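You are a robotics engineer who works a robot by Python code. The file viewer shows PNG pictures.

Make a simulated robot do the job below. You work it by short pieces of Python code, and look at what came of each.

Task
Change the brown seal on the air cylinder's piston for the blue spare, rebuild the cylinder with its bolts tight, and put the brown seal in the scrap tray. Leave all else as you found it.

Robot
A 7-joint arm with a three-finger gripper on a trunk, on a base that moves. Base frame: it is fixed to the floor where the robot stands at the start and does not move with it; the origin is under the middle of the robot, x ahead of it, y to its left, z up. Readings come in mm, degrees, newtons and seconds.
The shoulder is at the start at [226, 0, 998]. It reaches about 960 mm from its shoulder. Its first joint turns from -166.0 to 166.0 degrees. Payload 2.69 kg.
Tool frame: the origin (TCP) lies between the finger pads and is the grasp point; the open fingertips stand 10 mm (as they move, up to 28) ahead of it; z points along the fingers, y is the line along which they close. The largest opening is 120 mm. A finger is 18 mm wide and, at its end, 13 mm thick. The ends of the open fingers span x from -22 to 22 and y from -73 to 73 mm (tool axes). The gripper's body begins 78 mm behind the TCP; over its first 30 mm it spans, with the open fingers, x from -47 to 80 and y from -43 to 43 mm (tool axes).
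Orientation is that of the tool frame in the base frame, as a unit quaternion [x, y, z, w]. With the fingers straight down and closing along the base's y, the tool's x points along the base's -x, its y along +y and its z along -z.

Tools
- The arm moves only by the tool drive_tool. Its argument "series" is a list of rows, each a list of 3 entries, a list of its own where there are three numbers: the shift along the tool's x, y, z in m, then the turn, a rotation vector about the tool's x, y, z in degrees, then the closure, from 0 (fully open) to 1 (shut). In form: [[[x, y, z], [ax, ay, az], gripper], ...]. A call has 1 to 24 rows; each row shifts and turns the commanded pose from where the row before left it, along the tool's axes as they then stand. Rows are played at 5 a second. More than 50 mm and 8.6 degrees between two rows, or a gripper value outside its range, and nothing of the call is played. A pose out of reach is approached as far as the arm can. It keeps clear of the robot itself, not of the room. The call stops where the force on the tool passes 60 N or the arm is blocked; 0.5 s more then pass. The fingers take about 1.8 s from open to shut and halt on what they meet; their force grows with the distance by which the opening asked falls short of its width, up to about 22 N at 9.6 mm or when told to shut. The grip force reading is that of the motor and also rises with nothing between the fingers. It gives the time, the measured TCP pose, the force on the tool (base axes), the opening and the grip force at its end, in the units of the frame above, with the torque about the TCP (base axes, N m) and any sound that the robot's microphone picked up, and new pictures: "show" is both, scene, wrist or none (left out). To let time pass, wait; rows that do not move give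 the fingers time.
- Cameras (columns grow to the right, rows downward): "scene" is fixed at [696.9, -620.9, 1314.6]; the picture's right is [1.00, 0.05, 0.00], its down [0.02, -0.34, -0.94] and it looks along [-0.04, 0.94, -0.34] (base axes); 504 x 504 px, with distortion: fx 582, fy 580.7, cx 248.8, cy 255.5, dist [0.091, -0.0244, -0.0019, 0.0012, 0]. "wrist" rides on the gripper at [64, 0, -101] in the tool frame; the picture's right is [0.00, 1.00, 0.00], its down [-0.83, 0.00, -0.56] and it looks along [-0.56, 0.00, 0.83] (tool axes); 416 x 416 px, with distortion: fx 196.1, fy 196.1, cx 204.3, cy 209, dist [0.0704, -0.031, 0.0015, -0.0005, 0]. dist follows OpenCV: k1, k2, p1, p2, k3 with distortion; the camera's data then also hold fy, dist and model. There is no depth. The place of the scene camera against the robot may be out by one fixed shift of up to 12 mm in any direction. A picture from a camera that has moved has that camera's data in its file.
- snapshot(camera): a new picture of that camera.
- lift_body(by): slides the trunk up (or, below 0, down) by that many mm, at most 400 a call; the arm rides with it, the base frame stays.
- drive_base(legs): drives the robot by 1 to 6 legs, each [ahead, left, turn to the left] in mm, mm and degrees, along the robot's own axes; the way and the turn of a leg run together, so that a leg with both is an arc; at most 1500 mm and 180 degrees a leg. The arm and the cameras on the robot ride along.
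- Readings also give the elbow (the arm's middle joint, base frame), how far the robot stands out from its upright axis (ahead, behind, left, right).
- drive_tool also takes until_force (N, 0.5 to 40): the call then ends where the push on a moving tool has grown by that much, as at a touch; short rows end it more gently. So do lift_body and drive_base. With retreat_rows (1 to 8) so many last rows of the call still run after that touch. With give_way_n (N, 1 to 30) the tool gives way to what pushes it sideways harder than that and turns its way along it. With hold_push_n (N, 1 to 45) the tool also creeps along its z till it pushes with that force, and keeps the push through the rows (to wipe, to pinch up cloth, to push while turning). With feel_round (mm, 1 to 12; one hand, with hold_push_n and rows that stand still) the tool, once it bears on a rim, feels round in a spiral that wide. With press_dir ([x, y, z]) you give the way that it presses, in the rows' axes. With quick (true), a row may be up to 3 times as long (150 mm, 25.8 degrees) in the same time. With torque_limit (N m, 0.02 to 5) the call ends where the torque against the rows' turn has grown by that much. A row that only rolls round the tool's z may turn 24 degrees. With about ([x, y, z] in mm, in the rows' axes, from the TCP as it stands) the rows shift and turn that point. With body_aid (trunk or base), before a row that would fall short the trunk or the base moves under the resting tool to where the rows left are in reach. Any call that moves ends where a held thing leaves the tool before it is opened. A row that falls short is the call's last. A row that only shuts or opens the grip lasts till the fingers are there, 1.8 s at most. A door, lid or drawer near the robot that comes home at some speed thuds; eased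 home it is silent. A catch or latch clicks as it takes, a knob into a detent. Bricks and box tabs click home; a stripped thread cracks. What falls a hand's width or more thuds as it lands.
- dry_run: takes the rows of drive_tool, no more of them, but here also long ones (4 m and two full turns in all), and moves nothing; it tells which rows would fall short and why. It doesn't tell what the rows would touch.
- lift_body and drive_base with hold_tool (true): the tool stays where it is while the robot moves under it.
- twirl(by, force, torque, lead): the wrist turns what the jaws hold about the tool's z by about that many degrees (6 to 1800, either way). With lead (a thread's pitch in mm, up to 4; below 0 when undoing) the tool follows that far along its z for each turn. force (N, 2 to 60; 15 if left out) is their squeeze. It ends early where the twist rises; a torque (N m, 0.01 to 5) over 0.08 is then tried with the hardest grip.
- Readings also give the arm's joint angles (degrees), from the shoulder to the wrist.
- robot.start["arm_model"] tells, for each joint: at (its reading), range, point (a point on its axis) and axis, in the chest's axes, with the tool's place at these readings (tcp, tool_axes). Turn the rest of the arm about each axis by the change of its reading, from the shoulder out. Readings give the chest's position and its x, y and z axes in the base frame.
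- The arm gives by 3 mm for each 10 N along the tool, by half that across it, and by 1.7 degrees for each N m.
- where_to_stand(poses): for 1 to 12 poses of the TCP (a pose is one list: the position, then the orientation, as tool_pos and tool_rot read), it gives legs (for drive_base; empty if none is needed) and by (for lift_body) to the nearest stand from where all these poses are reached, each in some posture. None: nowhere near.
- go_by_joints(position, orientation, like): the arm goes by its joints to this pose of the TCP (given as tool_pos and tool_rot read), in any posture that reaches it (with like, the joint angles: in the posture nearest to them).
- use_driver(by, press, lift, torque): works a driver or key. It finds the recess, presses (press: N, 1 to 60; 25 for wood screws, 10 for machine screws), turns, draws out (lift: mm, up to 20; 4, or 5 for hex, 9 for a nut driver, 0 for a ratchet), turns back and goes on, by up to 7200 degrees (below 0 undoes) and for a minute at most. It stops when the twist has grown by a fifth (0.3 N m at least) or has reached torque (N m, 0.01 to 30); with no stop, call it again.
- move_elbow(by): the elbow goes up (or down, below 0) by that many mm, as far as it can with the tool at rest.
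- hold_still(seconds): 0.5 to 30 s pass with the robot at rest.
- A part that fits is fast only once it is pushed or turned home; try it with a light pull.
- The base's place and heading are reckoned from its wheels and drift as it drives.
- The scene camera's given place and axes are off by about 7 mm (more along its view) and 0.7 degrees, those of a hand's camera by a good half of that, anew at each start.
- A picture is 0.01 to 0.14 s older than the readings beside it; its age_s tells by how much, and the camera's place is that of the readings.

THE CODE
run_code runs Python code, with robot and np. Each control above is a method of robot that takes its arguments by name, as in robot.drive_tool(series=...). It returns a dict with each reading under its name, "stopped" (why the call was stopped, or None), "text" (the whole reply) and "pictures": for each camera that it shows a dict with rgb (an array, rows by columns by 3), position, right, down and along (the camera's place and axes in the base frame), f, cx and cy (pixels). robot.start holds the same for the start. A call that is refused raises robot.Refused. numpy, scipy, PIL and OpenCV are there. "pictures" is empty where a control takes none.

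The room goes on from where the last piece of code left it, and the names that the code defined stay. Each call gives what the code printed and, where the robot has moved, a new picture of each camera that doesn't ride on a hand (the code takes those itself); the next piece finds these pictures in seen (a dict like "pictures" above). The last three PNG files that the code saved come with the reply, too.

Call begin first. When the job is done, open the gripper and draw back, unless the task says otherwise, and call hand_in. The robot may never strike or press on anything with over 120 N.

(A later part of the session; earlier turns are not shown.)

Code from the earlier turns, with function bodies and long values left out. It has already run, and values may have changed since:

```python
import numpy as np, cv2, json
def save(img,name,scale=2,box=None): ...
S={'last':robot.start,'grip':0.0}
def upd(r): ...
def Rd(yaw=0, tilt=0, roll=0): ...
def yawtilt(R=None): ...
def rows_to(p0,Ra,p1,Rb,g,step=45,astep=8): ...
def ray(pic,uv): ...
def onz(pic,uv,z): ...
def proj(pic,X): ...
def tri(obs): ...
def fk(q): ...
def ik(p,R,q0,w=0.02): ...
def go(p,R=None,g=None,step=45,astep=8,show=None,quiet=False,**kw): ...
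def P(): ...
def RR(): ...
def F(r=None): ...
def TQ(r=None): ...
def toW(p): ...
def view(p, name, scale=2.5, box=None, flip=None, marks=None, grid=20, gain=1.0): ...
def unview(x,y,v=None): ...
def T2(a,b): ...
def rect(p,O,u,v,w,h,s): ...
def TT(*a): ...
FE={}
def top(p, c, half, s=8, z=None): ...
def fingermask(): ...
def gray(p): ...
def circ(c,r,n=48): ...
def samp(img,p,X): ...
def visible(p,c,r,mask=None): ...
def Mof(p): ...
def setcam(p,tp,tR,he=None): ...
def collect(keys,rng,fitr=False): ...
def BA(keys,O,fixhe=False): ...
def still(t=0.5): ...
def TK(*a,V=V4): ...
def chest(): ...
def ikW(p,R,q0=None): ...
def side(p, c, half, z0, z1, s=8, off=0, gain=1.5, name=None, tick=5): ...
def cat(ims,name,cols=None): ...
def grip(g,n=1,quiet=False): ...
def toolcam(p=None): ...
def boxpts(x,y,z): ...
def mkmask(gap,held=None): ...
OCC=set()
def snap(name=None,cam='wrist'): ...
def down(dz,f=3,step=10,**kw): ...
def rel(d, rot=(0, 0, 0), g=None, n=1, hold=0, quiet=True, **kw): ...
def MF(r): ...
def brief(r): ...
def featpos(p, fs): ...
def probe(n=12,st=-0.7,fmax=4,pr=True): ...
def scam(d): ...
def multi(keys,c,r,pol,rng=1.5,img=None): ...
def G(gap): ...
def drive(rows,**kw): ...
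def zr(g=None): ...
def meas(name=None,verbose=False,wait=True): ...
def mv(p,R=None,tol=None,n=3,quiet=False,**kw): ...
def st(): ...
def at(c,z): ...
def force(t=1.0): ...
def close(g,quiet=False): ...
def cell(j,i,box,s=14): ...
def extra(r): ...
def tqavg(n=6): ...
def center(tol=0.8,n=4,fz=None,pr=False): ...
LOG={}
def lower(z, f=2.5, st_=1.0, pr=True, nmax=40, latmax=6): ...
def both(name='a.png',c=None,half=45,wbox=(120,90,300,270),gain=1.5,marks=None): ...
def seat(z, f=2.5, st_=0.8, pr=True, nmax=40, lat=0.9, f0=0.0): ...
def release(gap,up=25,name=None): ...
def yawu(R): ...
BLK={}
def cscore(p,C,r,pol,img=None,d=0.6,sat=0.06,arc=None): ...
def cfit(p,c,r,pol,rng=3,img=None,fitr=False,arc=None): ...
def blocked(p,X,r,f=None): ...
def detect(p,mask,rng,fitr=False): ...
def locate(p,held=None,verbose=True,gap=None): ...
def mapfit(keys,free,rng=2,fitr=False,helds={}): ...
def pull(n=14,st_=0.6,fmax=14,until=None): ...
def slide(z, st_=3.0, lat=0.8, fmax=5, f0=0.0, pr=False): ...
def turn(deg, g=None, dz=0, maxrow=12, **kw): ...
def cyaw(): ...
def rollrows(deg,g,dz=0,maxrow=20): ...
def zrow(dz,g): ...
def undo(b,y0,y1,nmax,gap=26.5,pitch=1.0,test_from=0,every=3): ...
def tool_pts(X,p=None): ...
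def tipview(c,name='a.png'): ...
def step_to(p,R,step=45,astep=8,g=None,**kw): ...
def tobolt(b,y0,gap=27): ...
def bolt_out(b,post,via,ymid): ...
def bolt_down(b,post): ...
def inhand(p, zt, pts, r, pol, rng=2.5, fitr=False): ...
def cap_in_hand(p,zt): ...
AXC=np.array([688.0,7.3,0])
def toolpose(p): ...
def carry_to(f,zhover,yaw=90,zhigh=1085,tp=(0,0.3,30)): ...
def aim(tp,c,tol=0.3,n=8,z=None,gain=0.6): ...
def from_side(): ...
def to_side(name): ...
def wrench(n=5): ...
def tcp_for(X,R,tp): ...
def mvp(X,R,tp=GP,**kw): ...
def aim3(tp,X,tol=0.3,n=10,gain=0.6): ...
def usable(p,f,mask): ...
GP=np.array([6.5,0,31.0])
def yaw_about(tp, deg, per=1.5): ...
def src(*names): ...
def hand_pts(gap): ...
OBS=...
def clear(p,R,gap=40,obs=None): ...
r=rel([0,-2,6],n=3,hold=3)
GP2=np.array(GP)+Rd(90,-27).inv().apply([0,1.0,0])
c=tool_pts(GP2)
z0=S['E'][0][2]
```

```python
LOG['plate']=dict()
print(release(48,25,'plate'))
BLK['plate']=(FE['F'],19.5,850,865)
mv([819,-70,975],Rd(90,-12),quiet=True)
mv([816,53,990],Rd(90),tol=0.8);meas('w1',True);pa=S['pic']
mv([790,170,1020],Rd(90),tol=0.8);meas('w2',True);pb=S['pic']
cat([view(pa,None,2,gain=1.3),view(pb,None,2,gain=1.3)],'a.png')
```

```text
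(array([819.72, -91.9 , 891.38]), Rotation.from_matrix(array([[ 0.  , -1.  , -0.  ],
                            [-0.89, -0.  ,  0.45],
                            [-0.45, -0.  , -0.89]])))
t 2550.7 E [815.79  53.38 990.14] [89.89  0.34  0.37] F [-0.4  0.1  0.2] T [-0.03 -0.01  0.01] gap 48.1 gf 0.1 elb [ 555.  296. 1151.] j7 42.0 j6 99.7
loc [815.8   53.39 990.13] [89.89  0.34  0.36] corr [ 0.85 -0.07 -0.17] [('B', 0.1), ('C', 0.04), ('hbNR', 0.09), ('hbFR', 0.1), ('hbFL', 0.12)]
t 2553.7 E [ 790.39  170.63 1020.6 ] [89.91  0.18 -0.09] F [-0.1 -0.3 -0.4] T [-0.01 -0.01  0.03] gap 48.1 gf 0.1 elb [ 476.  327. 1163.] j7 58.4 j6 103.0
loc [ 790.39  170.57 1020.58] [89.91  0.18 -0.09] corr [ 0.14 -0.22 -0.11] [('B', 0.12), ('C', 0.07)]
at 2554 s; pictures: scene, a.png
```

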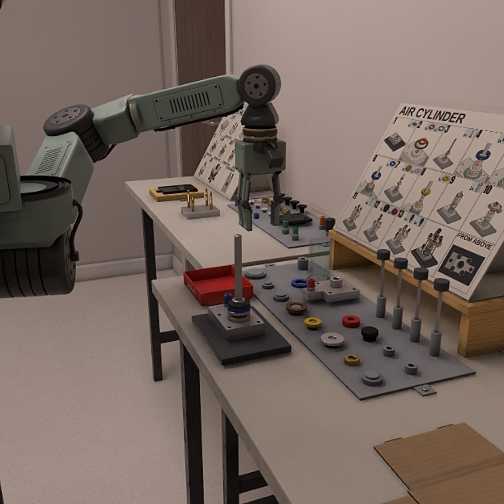

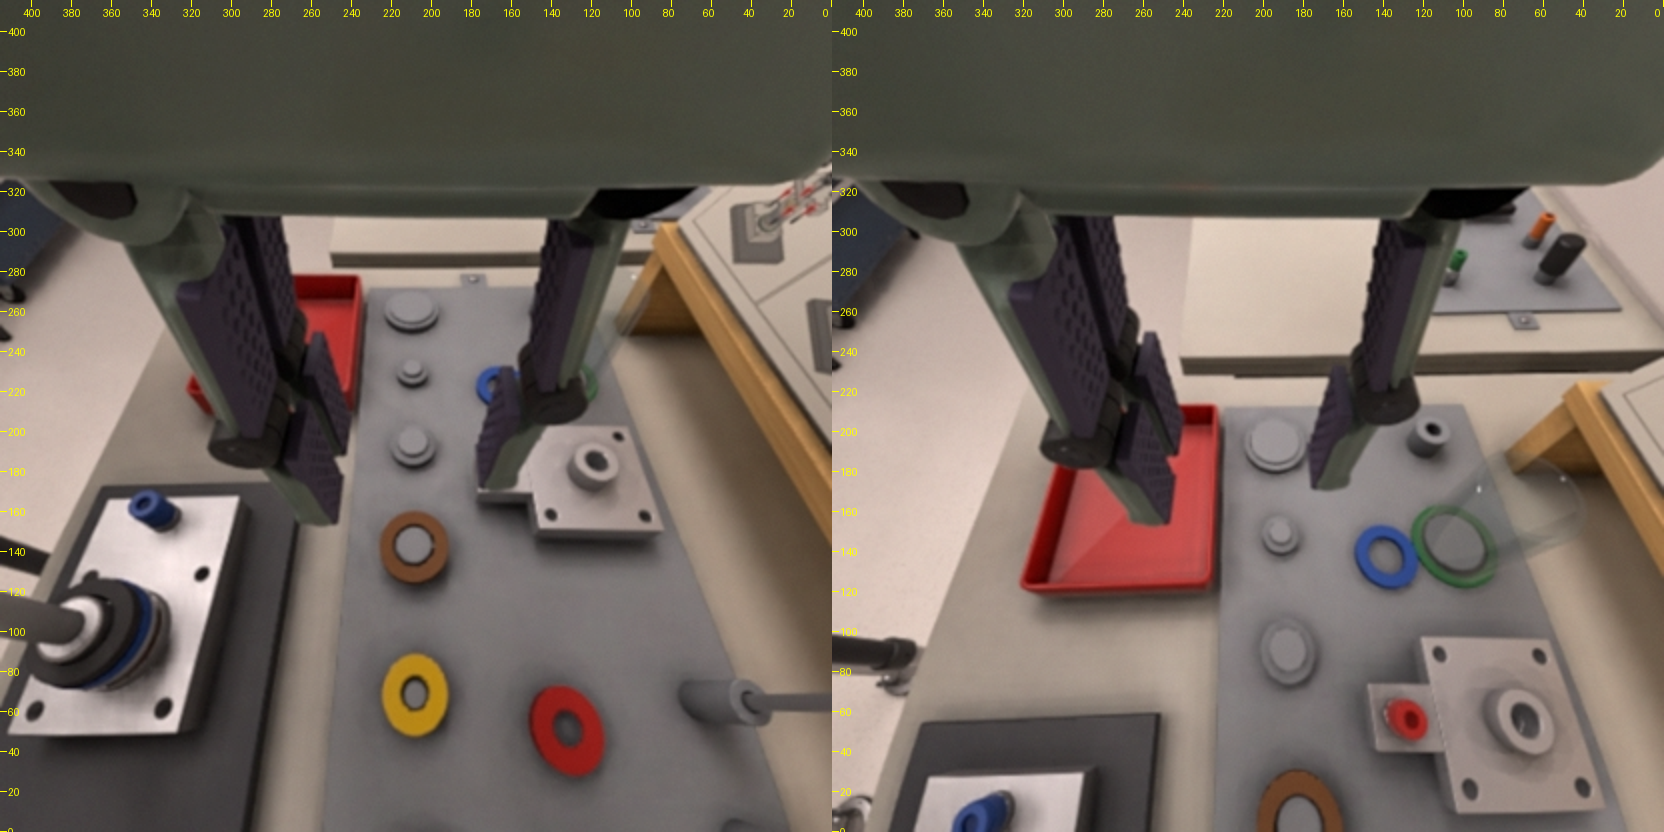

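```python
cB=np.array([880.6,174.3,856.5])
OBS['fitK']=(np.array([866.3,93.5]),7,897);OBS['tube']=(FE['J'],24,943);OBS['cap']=(FE['K'],48,875)
for z in (990,950,920,886):
    print(z,clear(at(cB,z),Rd(180),48),np.round(ikW(at(cB,z),Rd(180))[0]),round(ikW(at(cB,z),Rd(180))[1],1))
mv(at(cB,1010),Rd(180),tol=0.6);meas('w3',True)
mv(at(cB,985),Rd(180),tol=0.5,step=10);meas('w4',True)
p=S['pic']
view(p,'a.png',4,(80,20,330,270),gain=1.3,marks=[circ(cB,19.5),circ(cB,11.2)])
```

```text
990 ('tube', 14.0) [-66. 115.  88.  88.  65.  93. -23.] 0.0
950 ('tube', 5.3) [-66. 111.  89.  91.  69.  91. -25.] 0.0
920 ('tube', 5.3) [-66. 108.  90.  93.  72.  89. -26.] 0.0
886 ('cap', 0.0) [-66. 104.  91.  94.  76.  88. -27.] 0.0
t 2560.6 E [ 881.15  174.39 1010.12] [179.72  -0.26   0.05] F [-0.1 -0.1 -0.2] T [ 0.01 -0.01  0.02] gap 48.1 gf 0.1 elb [ 546.  283. 1184.] j7 -23.0 j6 97.4
loc [ 881.16  174.34 1010.09] [179.72  -0.26   0.04] corr [-0.03 -0.29 -0.29] [('B', 0.08), ('I', 0.09)]
t 2565.4 E [881.31 174.25 984.71] [-179.78   -0.2     0.04] F [ 0.1 -0.1  0.3] T [-0.02 -0.    0.02] gap 48.1 gf 0.1 elb [ 540.  291. 1175.] j7 -24.3 j6 95.1
loc [881.29 174.22 984.8 ] [-179.78   -0.2     0.04] corr [-0.11 -0.27 -0.3 ] [('B', 0.07), ('I', 0.05)]
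at 2566 s; pictures: scene, a.png
```

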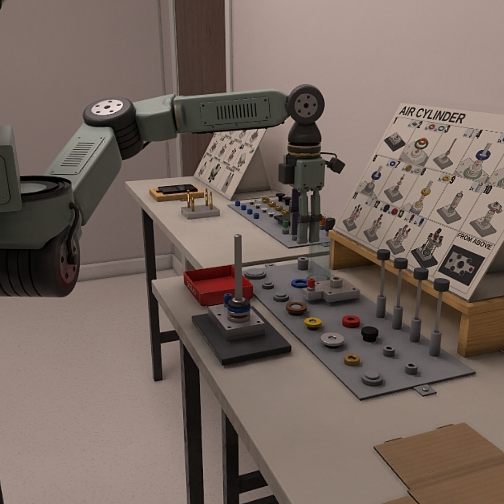

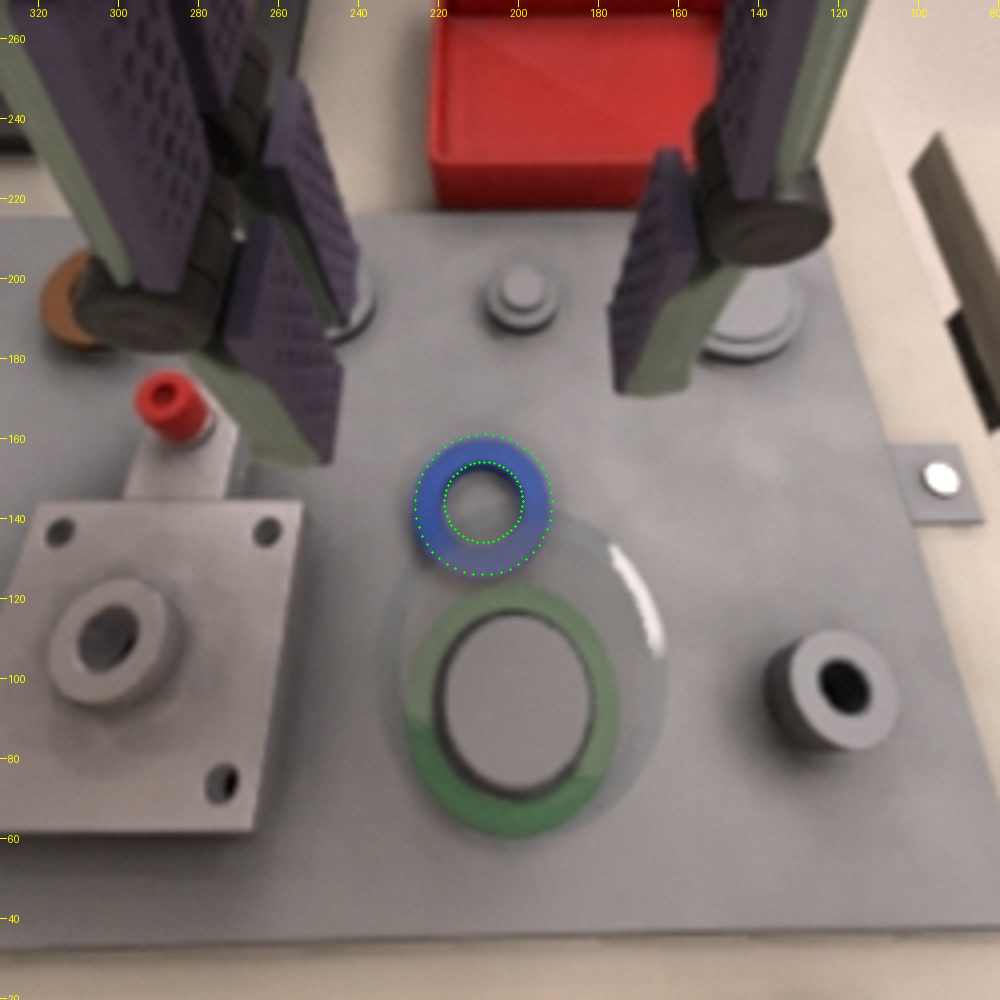

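```python
c,r_,s=cfit(S['pic'],cB,11.2,1,rng=2);print('bore',c,s)
tgt=cB+[0,0.35,0]
mv(at(tgt,955),Rd(180),g=G(45),step=10,until_force=2,tol=0.5,quiet=True)
mv(at(tgt,920),Rd(180),step=6,until_force=2,tol=0.5,quiet=True)
mv(at(tgt,897),Rd(180),step=4,until_force=2,tol=0.5);meas(verbose=True)
both('a.png',c=at(cB,865),half=25,wbox=(150,110,270,230),marks=[circ(cB,19.5),circ(cB,11.2)])
```

```text
bore [882.9  173.35 856.5 ] 0.17282388538267246
t 2578.3 E [880.47 174.62 896.7 ] [179.86   0.03  -0.09] F [-0.1  0.1 -0.1] T [-0.01  0.01 -0.01] gap 44.6 gf 0.0 elb [ 542.  307. 1137.] j7 -26.5 j6 87.6
loc [880.44 174.64 896.6 ] [179.87   0.03  -0.09] corr [-0.46 -0.12  0.18] [('B', 0.04), ('I', 0.04)]
at 2579 s; pictures: scene, a.png
```

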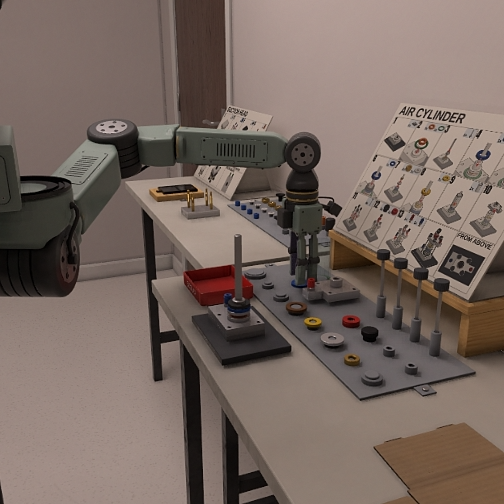

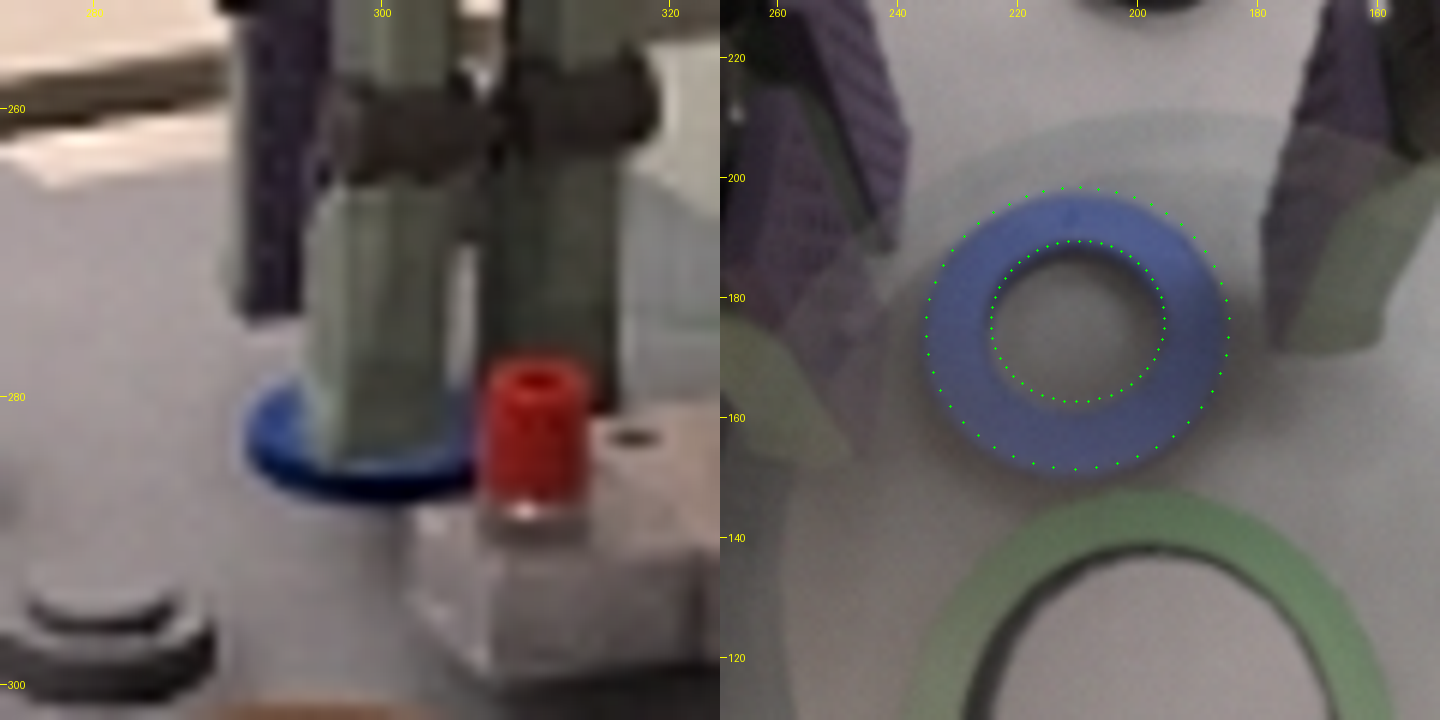

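```python
rel([0.4,0,0]);S['E']=(S['E'][0]+[0.4,0,0],S['E'][1])
lower(888,f=1.0,st_=2,pr=False,latmax=1.5)
lower(883.5,f=0.9,st_=0.5,pr=True,latmax=1.5)
```

```text
t 2584.3 E [880.88 174.62 887.79] [179.89   0.05  -0.08] F [ 0.  -0.3 -0. ] T [-0.02 -0.    0.  ] gap 44.6 gf 0.0 elb [ 546.  309. 1133.] j7 -26.6 j6 86.9
   cmd z 887.3 [879.49 174.75 887.7 ] [0.18 0.02 0.34] [ 0.01  0.04 -0.01] 
   cmd z 886.8 [879.93 175.   886.  ] [ 0.22  0.01 -0.06] [ 0.01 -0.02  0.02] 
   cmd z 886.3 [880.62 176.12 884.9 ] [-0.15  0.32 -0.47] [-0.   -0.01  0.  ] 
   cmd z 885.8 [880.62 176.12 885.  ] [-0.12  0.17  0.05] [-0.    0.02  0.  ] 
   cmd z 885.3 [880.62 176.12 885.  ] [ 0.27  0.49 -0.03] [-0.01  0.01  0.02] 
   cmd z 884.8 [880.49 176.06 884.3 ] [ 0.02  0.27 -0.12] [-0.02 -0.01  0.02] 
   cmd z 884.3 [879.65 175.11 883.4 ] [ 0.11  0.03 -0.13] [ 0.    0.01 -0.02] 
   cmd z 883.8 [879.6  175.25 883.5 ] [ 0.13 -0.05  0.09] [ 0.01 -0.02 -0.02] 
   cmd z 883.5 [879.6  175.25 883.5 ] [ 0.18 -0.08  0.24] [-0.01  0.    0.  ] 
t 2592.9 E [881.23 175.35 884.09] [179.83   0.07  -0.07] F [-0.3  0.1  0.1] T [-0.03 -0.01  0.  ] gap 44.6 gf 0.1 elb [ 543.  309. 1132.] j7 -26.6 j6 86.6
at 2593 s; pictures: scene
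```

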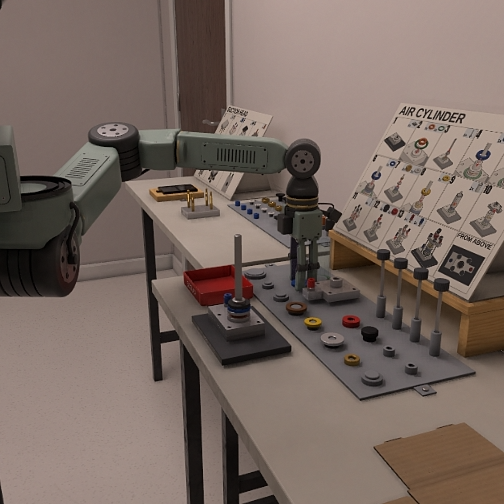

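```python
lower(881.5,f=0.9,st_=0.5,pr=True,latmax=1.5)
both('a.png',c=at(cB,865),half=25,wbox=(150,120,270,240),marks=[circ(cB,19.5),circ(cB,11.2)])
```

```text
cmd z 883.6 [880.27 175.29 883.1 ] [0.4  1.12 1.66] [ 0.02 -0.02 -0.05] 
t 2594.3 E [880.84 174.83 883.47] [179.79   0.04  -0.01] F [0.4 0.3 1.9] T [0.07 0.02 0.04] gap 45.3 gf 0.2 elb [ 543.  309. 1132.] j7 -26.7 j6 86.5
at 2594 s; pictures: scene, a.png
```

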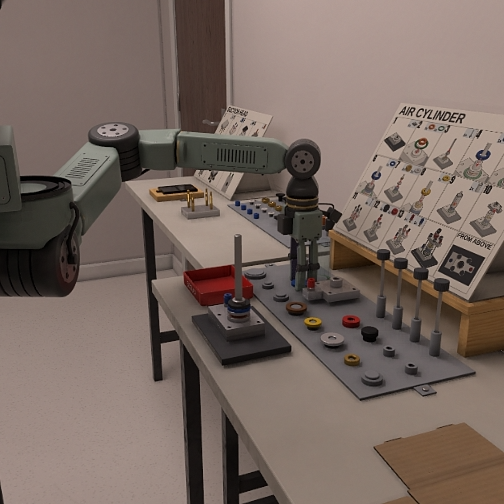

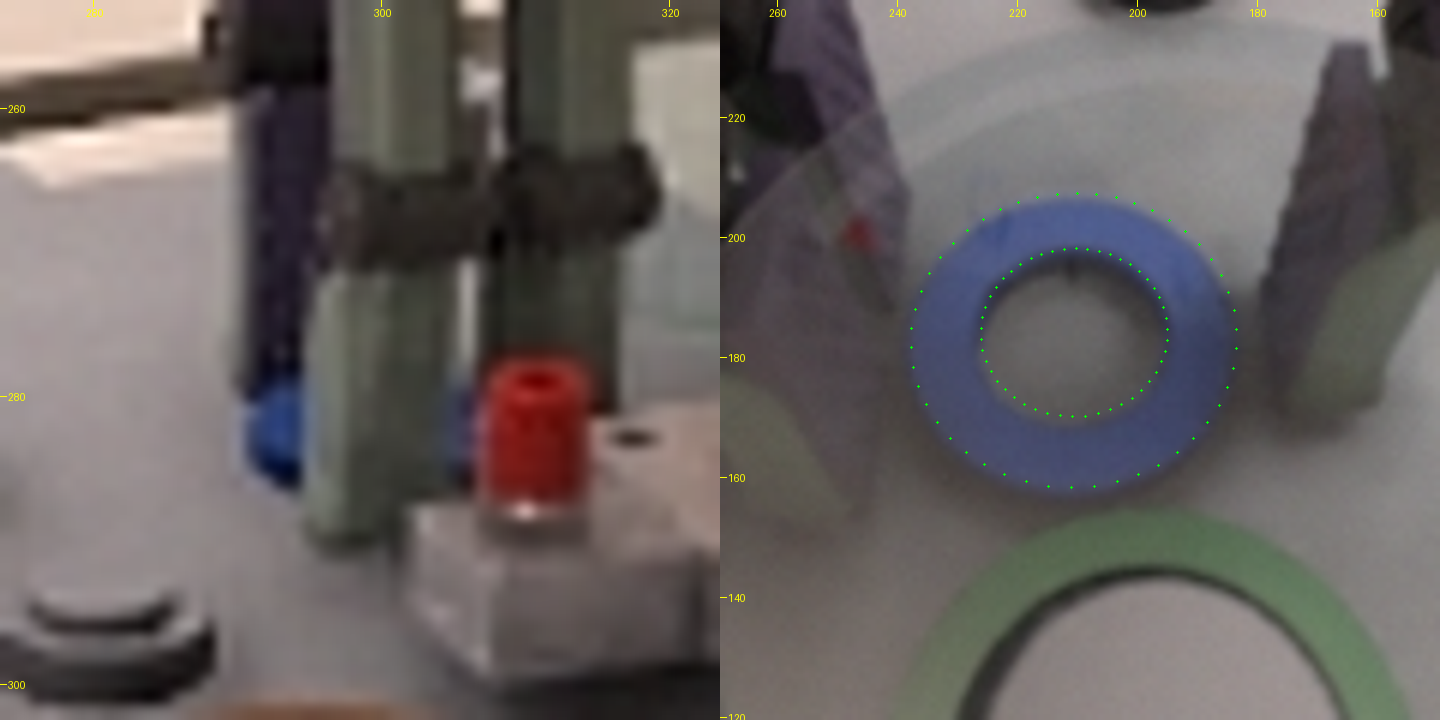

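```python
rel([0,0,0.8],hold=2)
r=close(G(36));r=close(G(32));print(MF(r))
S['held']=(21,22,36)
r=rel([0,0,2],hold=3);print(MF(r),r['finger_gap'])
r=rel([-1.5,0,4],n=2,hold=3);print(MF(r),r['finger_gap'],extra(r))
meas();st()
both('a.png',c=at(cB,865),half=25,wbox=(150,120,270,240))
```

```text
t 2596.5 P [881.8 175.8 884.4] ypr [179.7   0.   -0. ] F [-0.   0.5  0.2] T [-0.    0.02  0.  ] gap 38.3 gf 4.3 elb [ 543.  309. 1132.] j [-66, 106, 92, 94, 75, 87, -27]  
t 2598.0 P [881.8 175.8 884.5] ypr [179.7   0.   -0. ] F [-0.2  0.3  0.3] T [-0.02 -0.02 -0.01] gap 38.3 gf 12.2 elb [ 543.  309. 1132.] j [-66, 106, 92, 94, 75, 87, -27]  
[-0.2   0.34  0.26]
[ 0.28 -0.   -0.13] 38.3
[0.07 0.04 0.31] 38.3 []
t 2600.5 E [879.25 174.62 890.5 ] [179.83   0.05  -0.05] F [ 0.2  0.4 -0.1] T [-0.05  0.01  0.01] gap 38.3 gf 12.0 elb [ 541.  308. 1134.] j7 -26.7 j6 87.0
at 2601 s; pictures: scene, a.png
```

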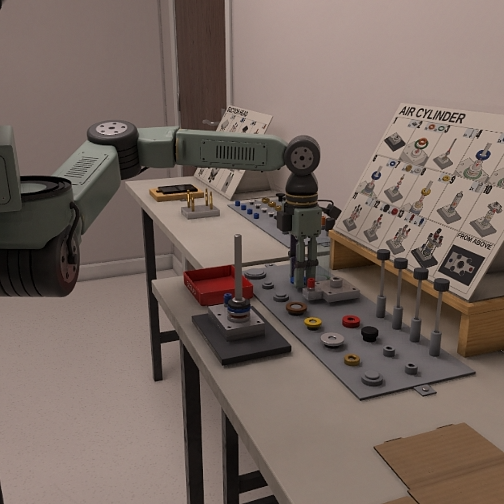

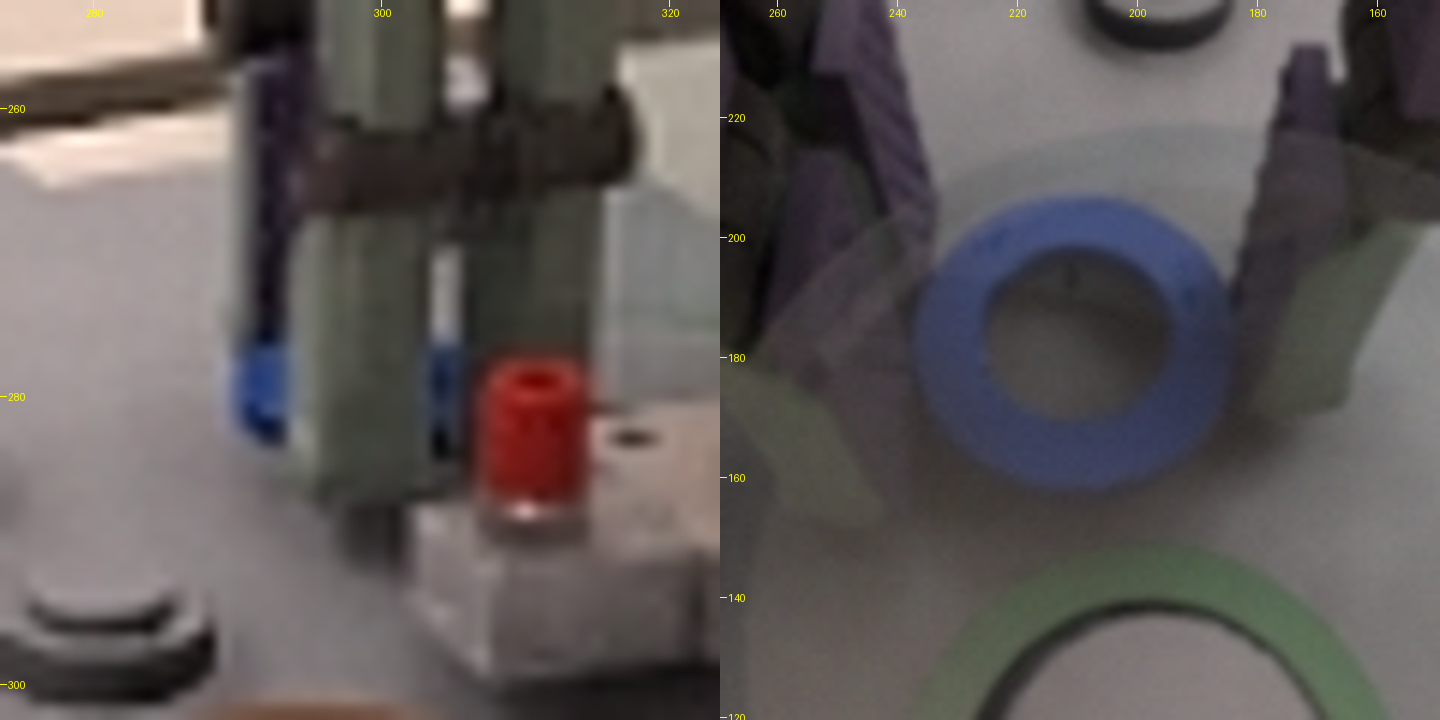

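```python
mv([872,174.6,900],step=4,until_force=2,quiet=True)
mv([835,172,910],step=8,until_force=2,quiet=True)
mv(at(FE['C'],910),Rd(180),step=10,tol=0.5,quiet=True);meas(verbose=True)
p=S['pic']
o,q=inhand(p,28.3,[(0,0.4)],19.4,-1,fitr=True);print(o)
o2,q=inhand(p,28.3,[(0,0.4)],11.2,1,fitr=True);print(o2)
OBS['tab']=(np.array([872,93.5]),19,875);OBS['brown']=(FE['D'],19.5,865.5)
for yaw in (60,70,80,90,100):
    R=Rd(yaw,-27);pp=tcp_for(at(FE['C'],862),R,GP2);print(yaw,clear(pp,R,46),clear(pp,R,46,{'rod':OBS['rod']}),np.round(ikW(pp,R)[0]))
view(p,'a.png',6,(150,120,270,240),gain=1.6,marks=[circ(FE['C'],9.9),circ(tool_pts([o[0,0],o[0,1],28.3]),19.4),circ(tool_pts([o[0,0],o[0,1],28.3]),11.2)])
```

```text
loc [814.95 121.64 909.5 ] [179.86   0.05   0.11] corr [ 0.15 -0.54 -0.65] [('A', 0.22), ('B', 0.14)]
[[ 0.45 -0.25 20.45  0.27]]
[[ 1.55  0.25 11.3   0.42]]
60 ('rod', 0.0) ('rod', 0.0) [-67. 119.  94. 126.  92.  83.  60.]
70 ('fitK', 0.0) ('rod', 24.2) [-63. 118.  94. 123.  90.  88.  52.]
80 ('fitK', 0.0) ('rod', 49.0) [-60. 117.  95. 119.  88.  92.  44.]
90 ('fitK', 0.0) ('rod', 70.8) [-58. 115.  96. 115.  85.  96.  36.]
100 ('tab', 0.2) ('rod', 88.6) [-56. 114.  97. 111.  83. 100.  29.]
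at 2611 s; pictures: scene, a.png
```

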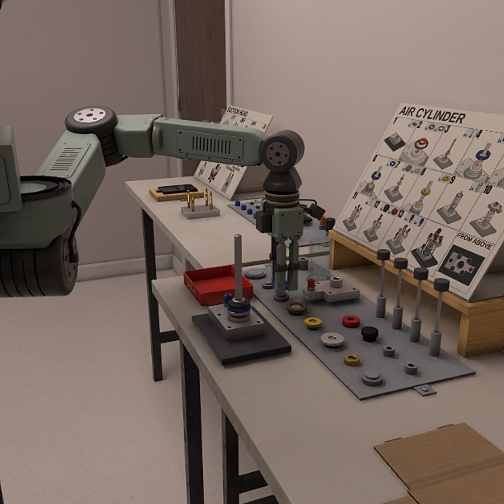

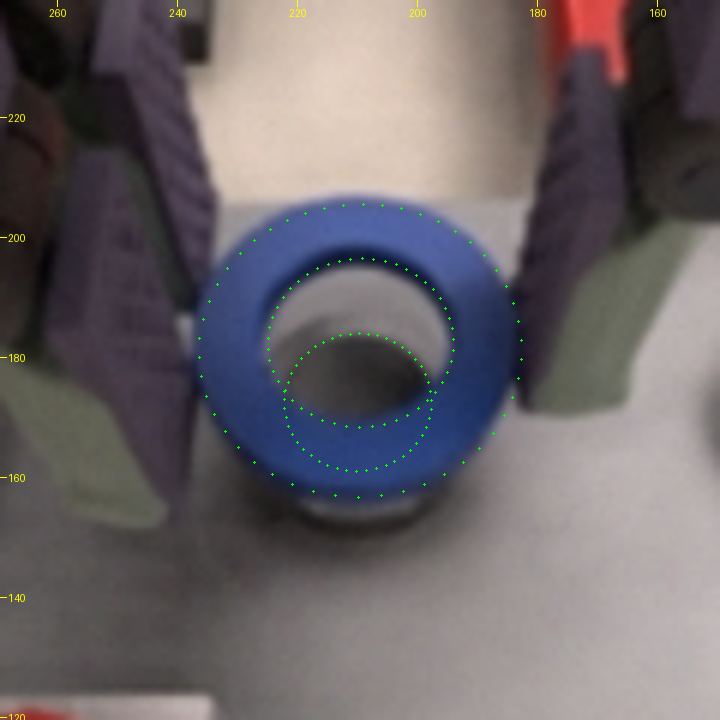

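```python
for yaw in (50,60,70,80,90):
    R=Rd(yaw,-27);pp=tcp_for(at(FE['H'],862),R,GP2);print(yaw,clear(pp,R,46),np.round(ikW(pp,R)[0]),round(ikW(pp,R)[1],1))
print(np.round(ikW(at(FE['H'],893),Rd(90))[0]))
TPb=[-0.4,0.4,31]
mv([815,110,925],step=8,quiet=True)
mv([817,20,925],Rd(90),step=10,astep=6,quiet=True)
mv([822,-195,925],Rd(90),step=14,quiet=True)
mv(at(FE['H'],915),Rd(90),tol=0.5,quiet=True);meas(verbose=True)
p=S['pic']
view(p,'a.png',6,(150,120,270,240),gain=1.6,marks=[circ(FE['H'],9.9),circ(tool_pts([-.4,.4,28.3]),19.4),circ(tool_pts([-.4,.4,28.3]),11.2)])
```

```text
50 ('P4', 86.0) [-16. 113.  97. 108.  87.  97.  41.] 0.0
60 ('P4', 82.8) [-14. 112.  98. 104.  85. 101.  33.] 0.0
70 ('P4', 80.7) [-12. 110.  98. 100.  83. 104.  26.] 0.0
80 ('P4', 76.1) [-11. 109.  98.  95.  80. 106.  19.] 0.0
90 ('P4', 73.8) [-10. 108.  98.  91.  78. 109.  12.] 0.0
[-28. 104.  88. 104.  75.  89.  15.]
loc [ 822.56 -200.56  914.99] [89.8  -0.04  0.05] corr [ 0.12 -0.05  0.03] [('O', 0.01)]
at 2626 s; pictures: scene, a.png
```

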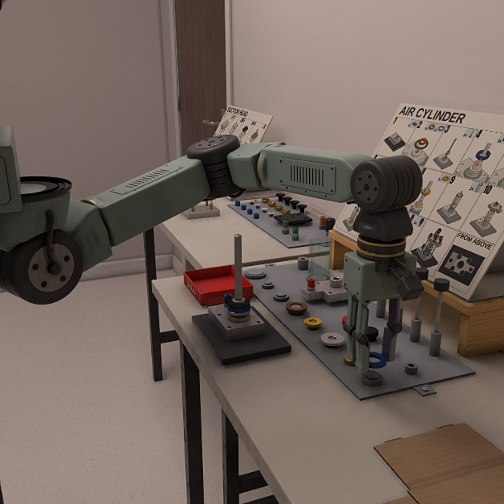

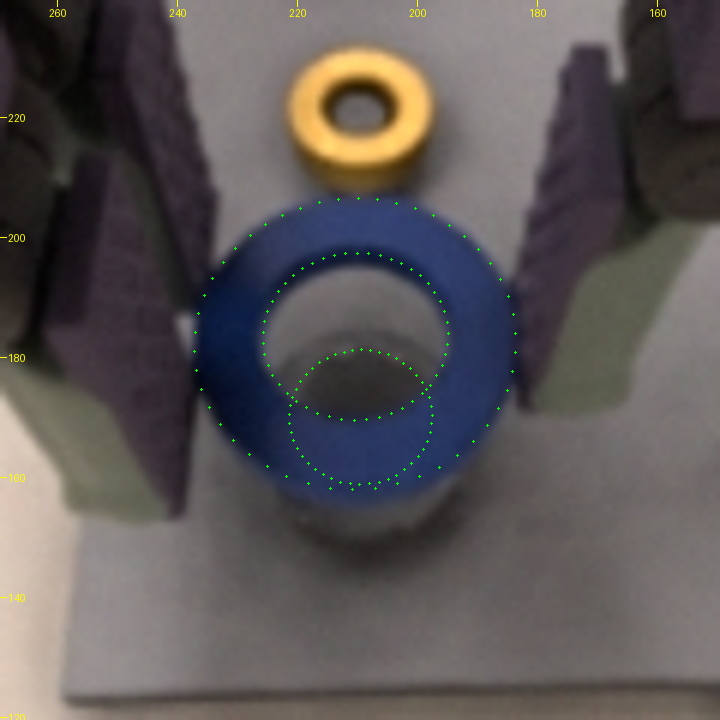

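```python
OCC.add('H')
mv(at(FE['H'],900),Rd(90),step=5,quiet=True);aim(TPb,FE['H'],z=899,n=5,tol=0.4)
f=seat(890,f=1.2,st_=0.7,f0=-0.05)
both('a.png',c=at(FE['H'],862),half=25,wbox=(160,130,260,230))
```

```text
aim err [-0.08 -0.18] z 867.6 it 1 nf 0 [90.25  0.01  0.02]
   cmd [ 822.76 -200.59  897.91] z 899.4 F [-0.12 -0.   -0.05] 
   cmd [ 822.76 -200.59  897.21] z 897.8 F [ 0.13 -0.18 -0.06] 
   cmd [ 822.76 -200.59  896.51] z 897.7 F [-0.23 -0.04 -0.27] 
   cmd [ 822.76 -200.59  895.81] z 896.1 F [0.15 0.27 0.11] 
   cmd [ 822.76 -200.59  895.11] z 896.2 F [-0.21 -0.27 -0.09] 
   cmd [ 822.76 -200.59  894.41] z 894.4 F [-0.02  0.14 -0.28] 
   cmd [ 822.76 -200.59  893.71] z 894.0 F [-0.12  0.01  0.14] 
   cmd [ 822.76 -200.59  893.01] z 892.8 F [ 0.24 -0.11 -0.13] 
   cmd [ 822.76 -200.59  892.31] z 892.6 F [ 0.2  -0.11 -0.23] 
   cmd [ 822.76 -200.59  891.61] z 892.6 F [0.14 0.42 0.15] 
   cmd [ 822.76 -200.59  890.91] z 892.1 F [ 0.37 -0.15 -0.1 ] 
   cmd [ 822.76 -200.59  890.21] z 892.1 F [0.19 0.37 0.51] 
   cmd [ 822.76 -200.59  890.  ] z 892.1 F [0.33 0.1  2.28] 
   cmd [ 822.76 -200.59  890.  ] z 892.1 F [0.42 0.34 2.69] 
t 2642.1 E [ 822.37 -199.46  892.18] [90.26 -0.01  0.08] F [0.5 0.5 2.6] T [-0.02 -0.   -0.02] gap 38.3 gf 11.7 elb [ 701.  139. 1113.] j7 14.1 j6 91.1
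at 2642 s; pictures: scene, a.png
```

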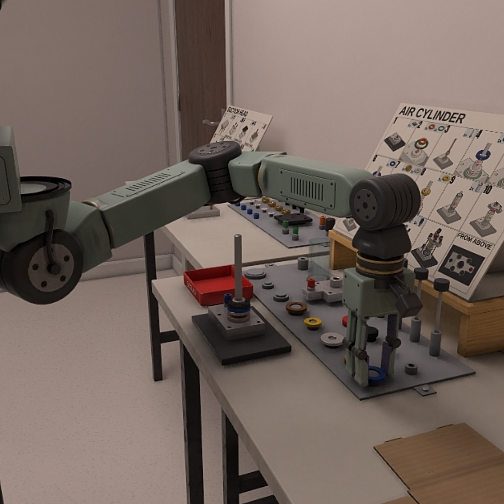

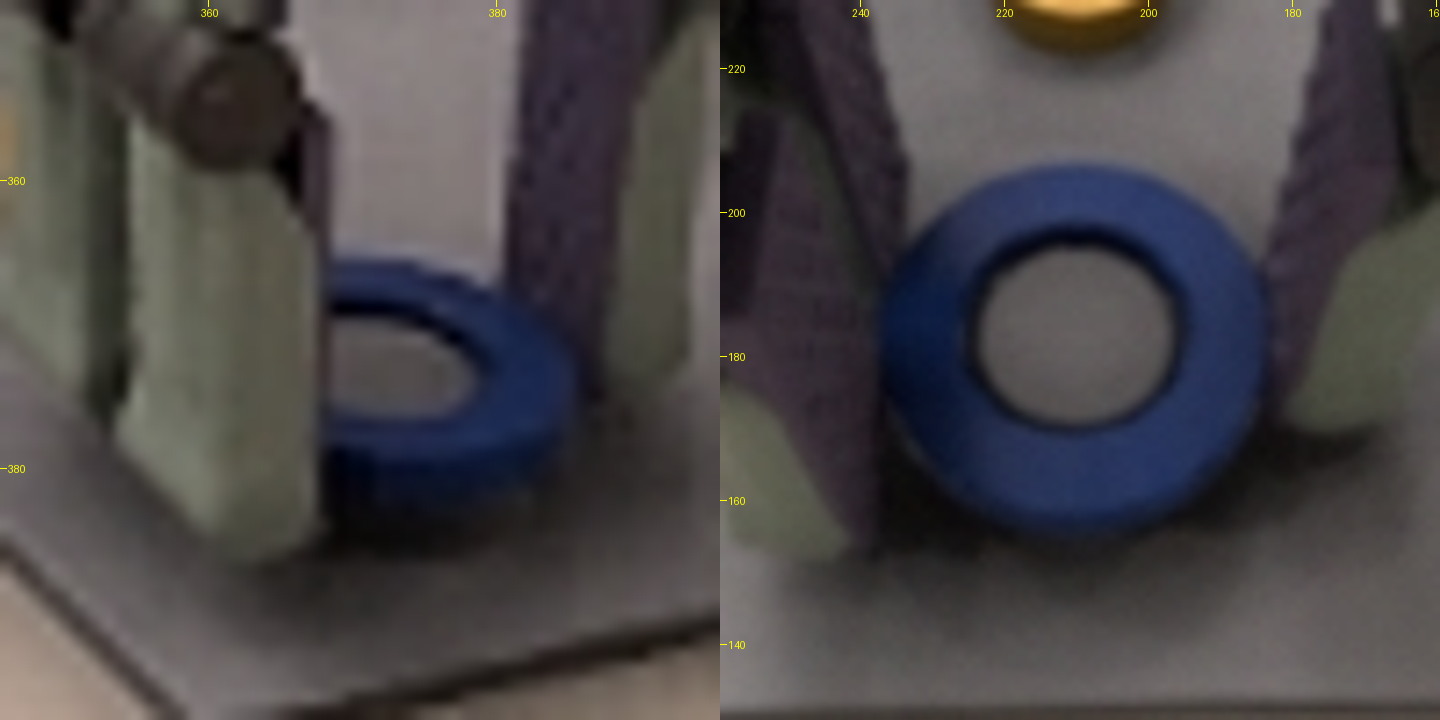

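```python
LOG['blueH']=dict()
print(release(47,15,'blueH')[0])
mvp(at(FE['H'],885),Rd(90,-27),tp=GP2,step=8,astep=4,quiet=True);meas(verbose=True)
mvp(at(FE['H'],872),Rd(90,-27),tp=GP2,step=4,until_force=2,quiet=True);meas(verbose=True)
p=S['pic'];cH=at(FE['H'],863.5)
c1,r1,s1=cfit(p,cH,19.4,-1,fitr=True);c2,r2,s2=cfit(p,cH,11.2,1);print(c1,r1,s1,c2,s2,tool_pts(GP2))
both('a.png',c=at(FE['H'],865),half=25,wbox=(160,120,260,220),marks=[circ(cH,19.4),circ(cH,11.2),circ(tool_pts(GP2),1,4)])
```

```text
[ 822.53 -201.57  891.82]
loc [ 822.27 -209.68  914.29] [89.88  0.12 26.86] corr [-0.55 -0.18 -0.53] [('O', 0.07)]
loc [ 822.93 -209.85  903.12] [89.9   0.06 26.85] corr [ 1.54 -0.82 -0.19] [('O', 0.09)]
[ 822.15 -201.9   863.5 ] 19.999999999999996 0.30843486385333985 [ 824.8  -201.85  863.5 ] 0.15928266323097437 [ 822.95 -200.65  872.53]
at 2652 s; pictures: scene, a.png
```

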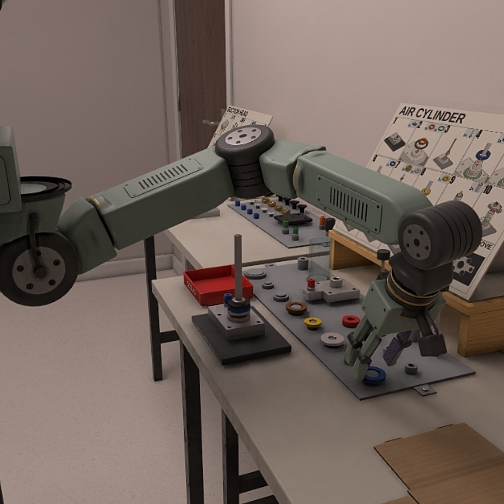

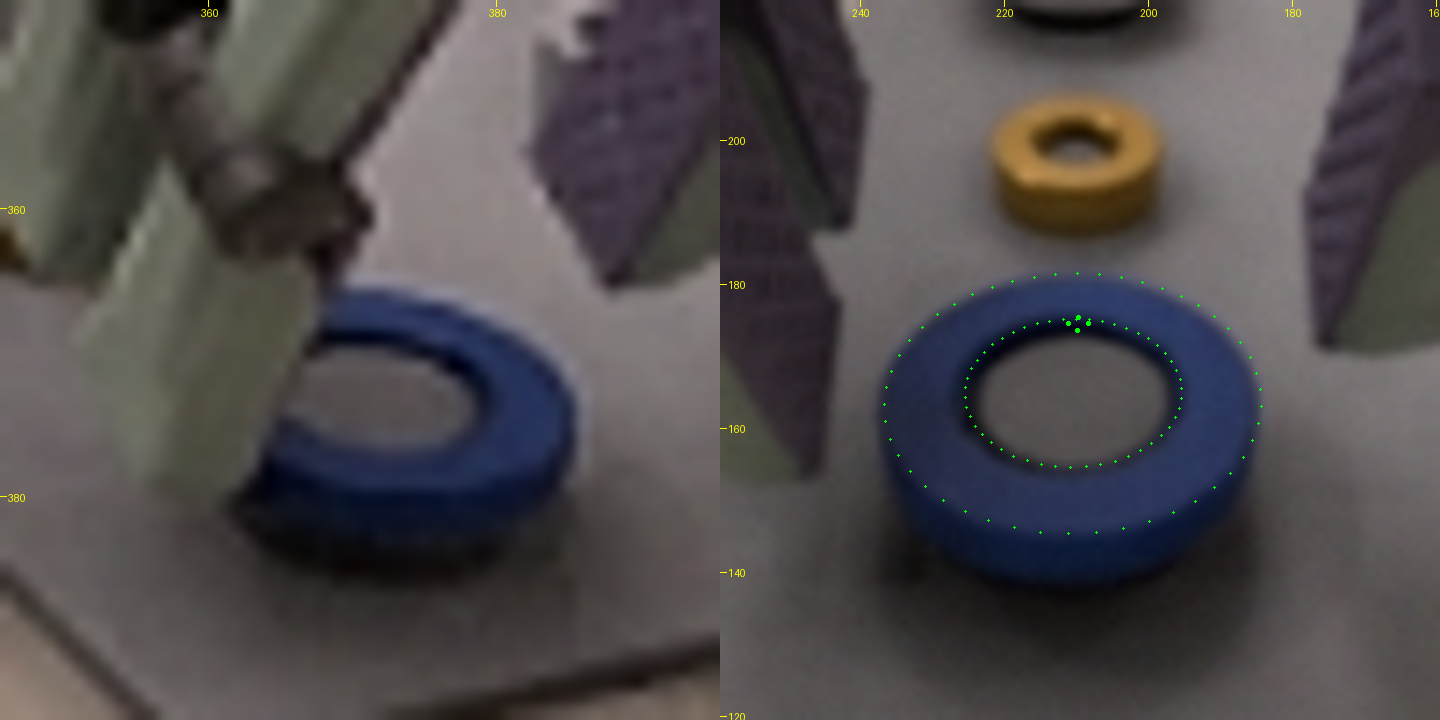

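```python
aim3(GP2,at(FE['H'],868),tol=0.45,n=4)
z=S['E'][0][2]-(tool_pts(GP2)[2]-860.2)
lower(z,f=0.9,st_=1.5,pr=False,latmax=1.5);print(tool_pts(GP2))
r=close(G(36));r=close(G(31.5));print(MF(r))
S['held']=(21,22,45);meas();print(tool_pts(GP2))
both('b.png',c=at(FE['H'],865),half=25,wbox=(160,120,260,220),marks=[circ(tool_pts(GP2)+[0,0,3.4],19.4),circ(tool_pts(GP2)+[0,0,3.4],11.2)])
r=rel([0,0,2],hold=3);print(MF(r),r['finger_gap'])
r=rel([0,0,8],n=4,hold=3);print(MF(r),r['finger_gap'],extra(r))
meas();st()
both('a.png',c=at(FE['H'],865),half=25,wbox=(160,120,260,220),marks=[circ(tool_pts(GP2)+[0,0,3.4],19.4),circ(tool_pts(GP2)+[0,0,3.4],11.2)])
```

```text
aim3 err [-0.32  0.03  0.07] it 3 nf 1 [89.92  0.04 26.88]
t 2662.0 E [ 822.98 -209.8   891.33] [89.94  0.05 26.86] F [-0.2  0.1 -0. ] T [-0.02 -0.   -0.01] gap 46.3 gf 0.1 elb [ 719.   33. 1142.] j7 12.1 j6 108.1
[ 823.   -200.59  860.74]
t 2663.5 P [ 823.4 -207.   891.7] ypr [90.   0.2 27.3] F [0.1 0.  0.2] T [ 0.01 -0.01  0.01] gap 38.8 gf 6.3 elb [ 718.   27. 1145.] j [-10, 108, 98, 92, 78, 108, 12]  
t 2665.0 P [ 823.4 -207.   891.7] ypr [90.   0.2 27.3] F [-0.1 -0.  -0. ] T [-0.03  0.01 -0.02] gap 38.8 gf 14.7 elb [ 718.   27. 1145.] j [-10, 108, 98, 92, 78, 108, 12]  
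[-0.11 -0.04 -0.01]
[ 823.35 -200.14  860.48]
[-0.01  0.25  0.02] 38.8
[ 0.35 -0.09 -0.53] 38.8 []
t 2668.4 E [ 823.45 -208.73  900.37] [89.96  0.14 27.43] F [-0.  -0.2  0.4] T [-0.03 -0.02  0.05] gap 38.8 gf 14.4 elb [ 718.   31. 1149.] j7 12.3 j6 109.0
at 2668 s; pictures: scene, b.png, a.png
```

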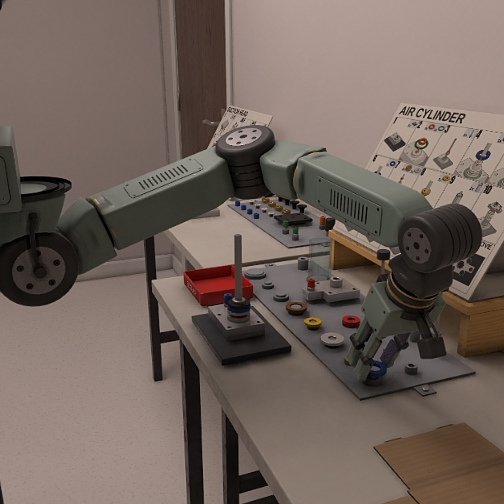

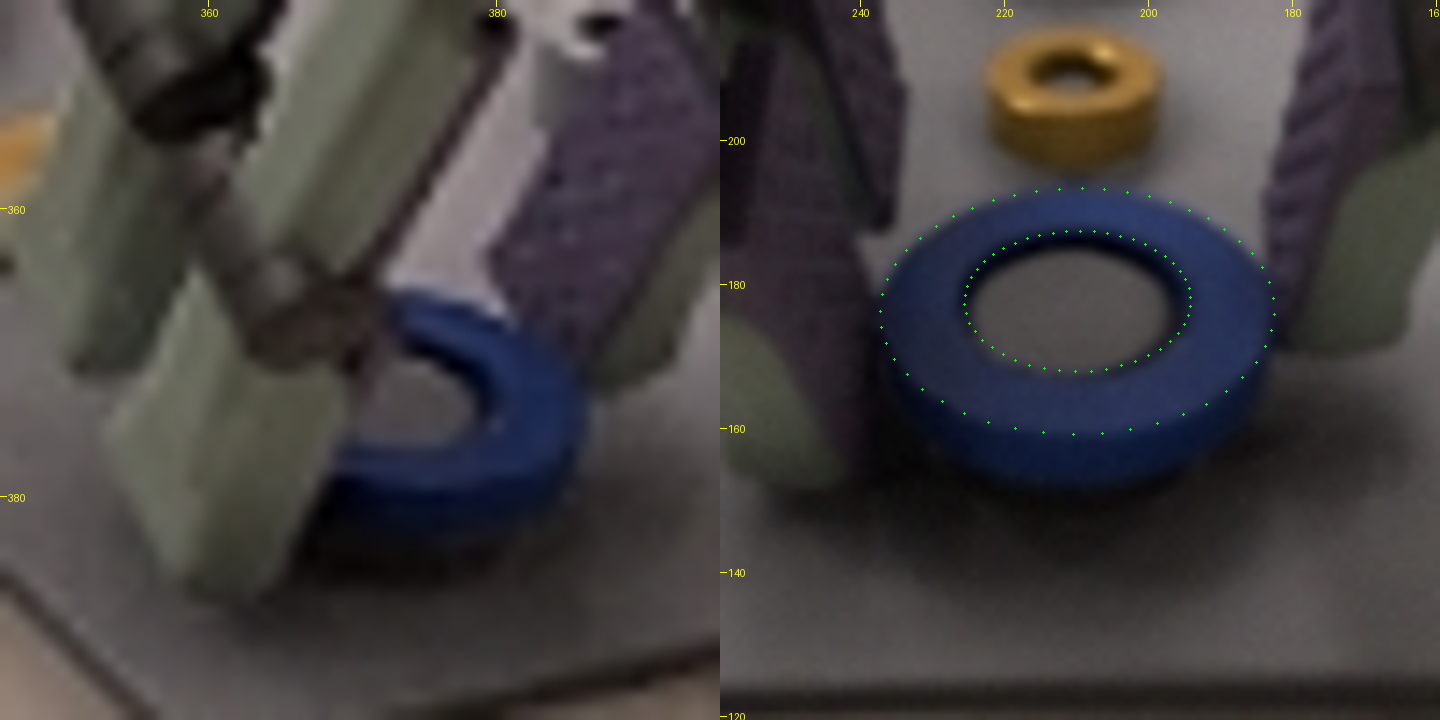

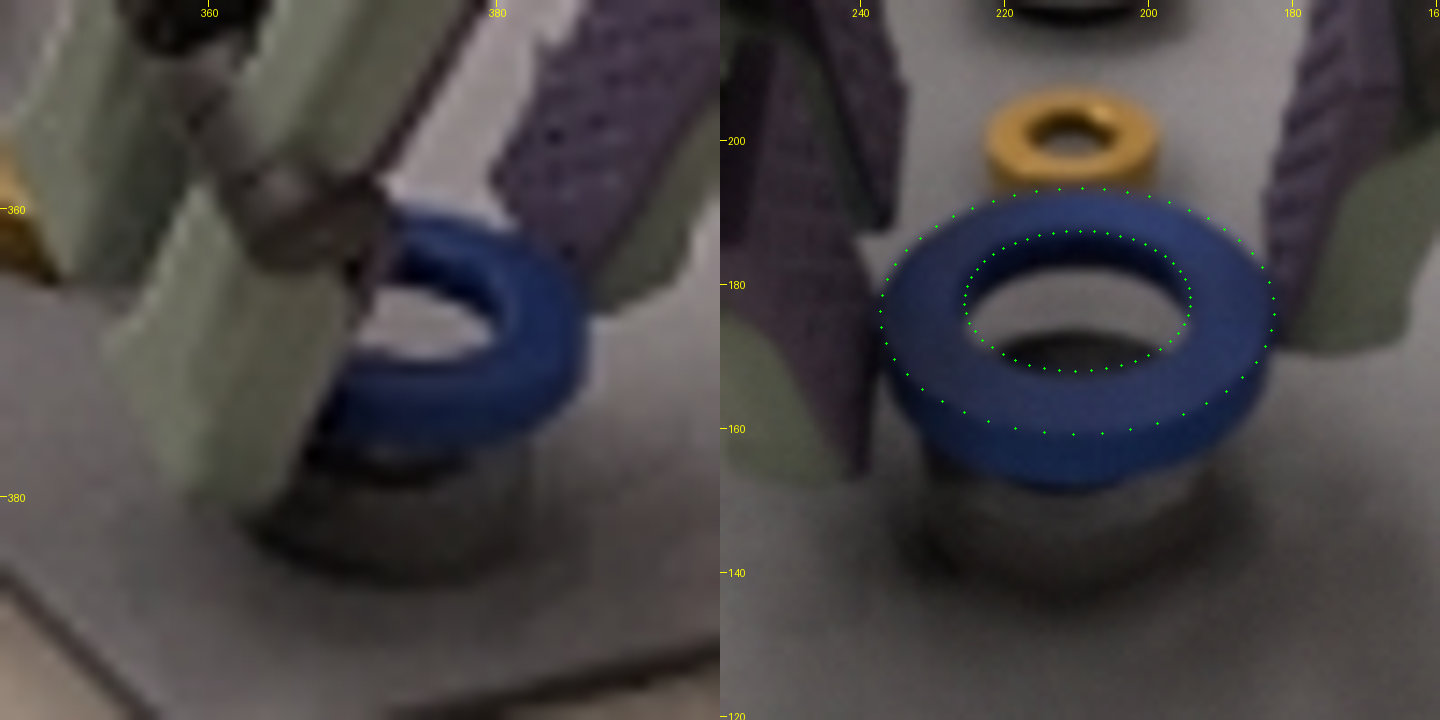

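```python
def checkpath(path,tp,gap=40,tilt=-27):
    w=(None,1e9);bad=0
    for (a,ya),(b,yb) in zip(path,path[1:]):
        for t in np.linspace(0,1,6):
            X=np.array(a,float)*(1-t)+np.array(b,float)*t;R=Rd(ya*(1-t)+yb*t,tilt);p=tcp_for(X,R,tp);c=clear(p,R,gap)
            if c[1]<w[1]: w=(c[0],c[1],np.round(X))
            bad=max(bad,ikW(p,R)[1])
    print('least clearance',w,'ik',round(bad,2));return w[1],bad
TOROD=[([820,-170,900],90),([812,-40,985],80),([800,15,1030],55),([740,12,1047],44),([688,7.3,1047],44)]
c_,b_=checkpath(TOROD,GP2)
assert c_>6 and b_<1
for X,y in TOROD: mvp(np.array(X,float),Rd(y,-27),tp=GP2,step=12,astep=4,quiet=True)
OCC.discard('H')
meas(verbose=True);aim3(GP2,at(AXC,1040),tol=0.5,n=4);meas(verbose=True)
both('a.png',c=at(AXC,1035),half=30,wbox=(160,110,260,210),marks=[circ(at(AXC,1030),5,24),circ(tool_pts(GP2)+[0,0,3.4],11.2)])
```

```text
least clearance ('rod', 6.5, array([ 709.,    9., 1047.])) ik 0.01
loc [ 681.49    0.97 1078.82] [44.03 18.89 18.21] corr [-0.4  -0.01 -0.26] [('hbNR', 0.01), ('hbNL', 0.06), ('hbFR', 0.14)]
aim3 err [0.01 0.15 0.47] it 1 nf 3 [44.05 18.91 18.19]
loc [ 681.45    1.12 1071.1 ] [44.05 18.91 18.19] corr [-0.78  0.01 -0.03] [('hbNR', 0.06), ('hbNL', 0.05), ('hbFR', 0.06)]
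at 2682 s; pictures: scene, a.png
```

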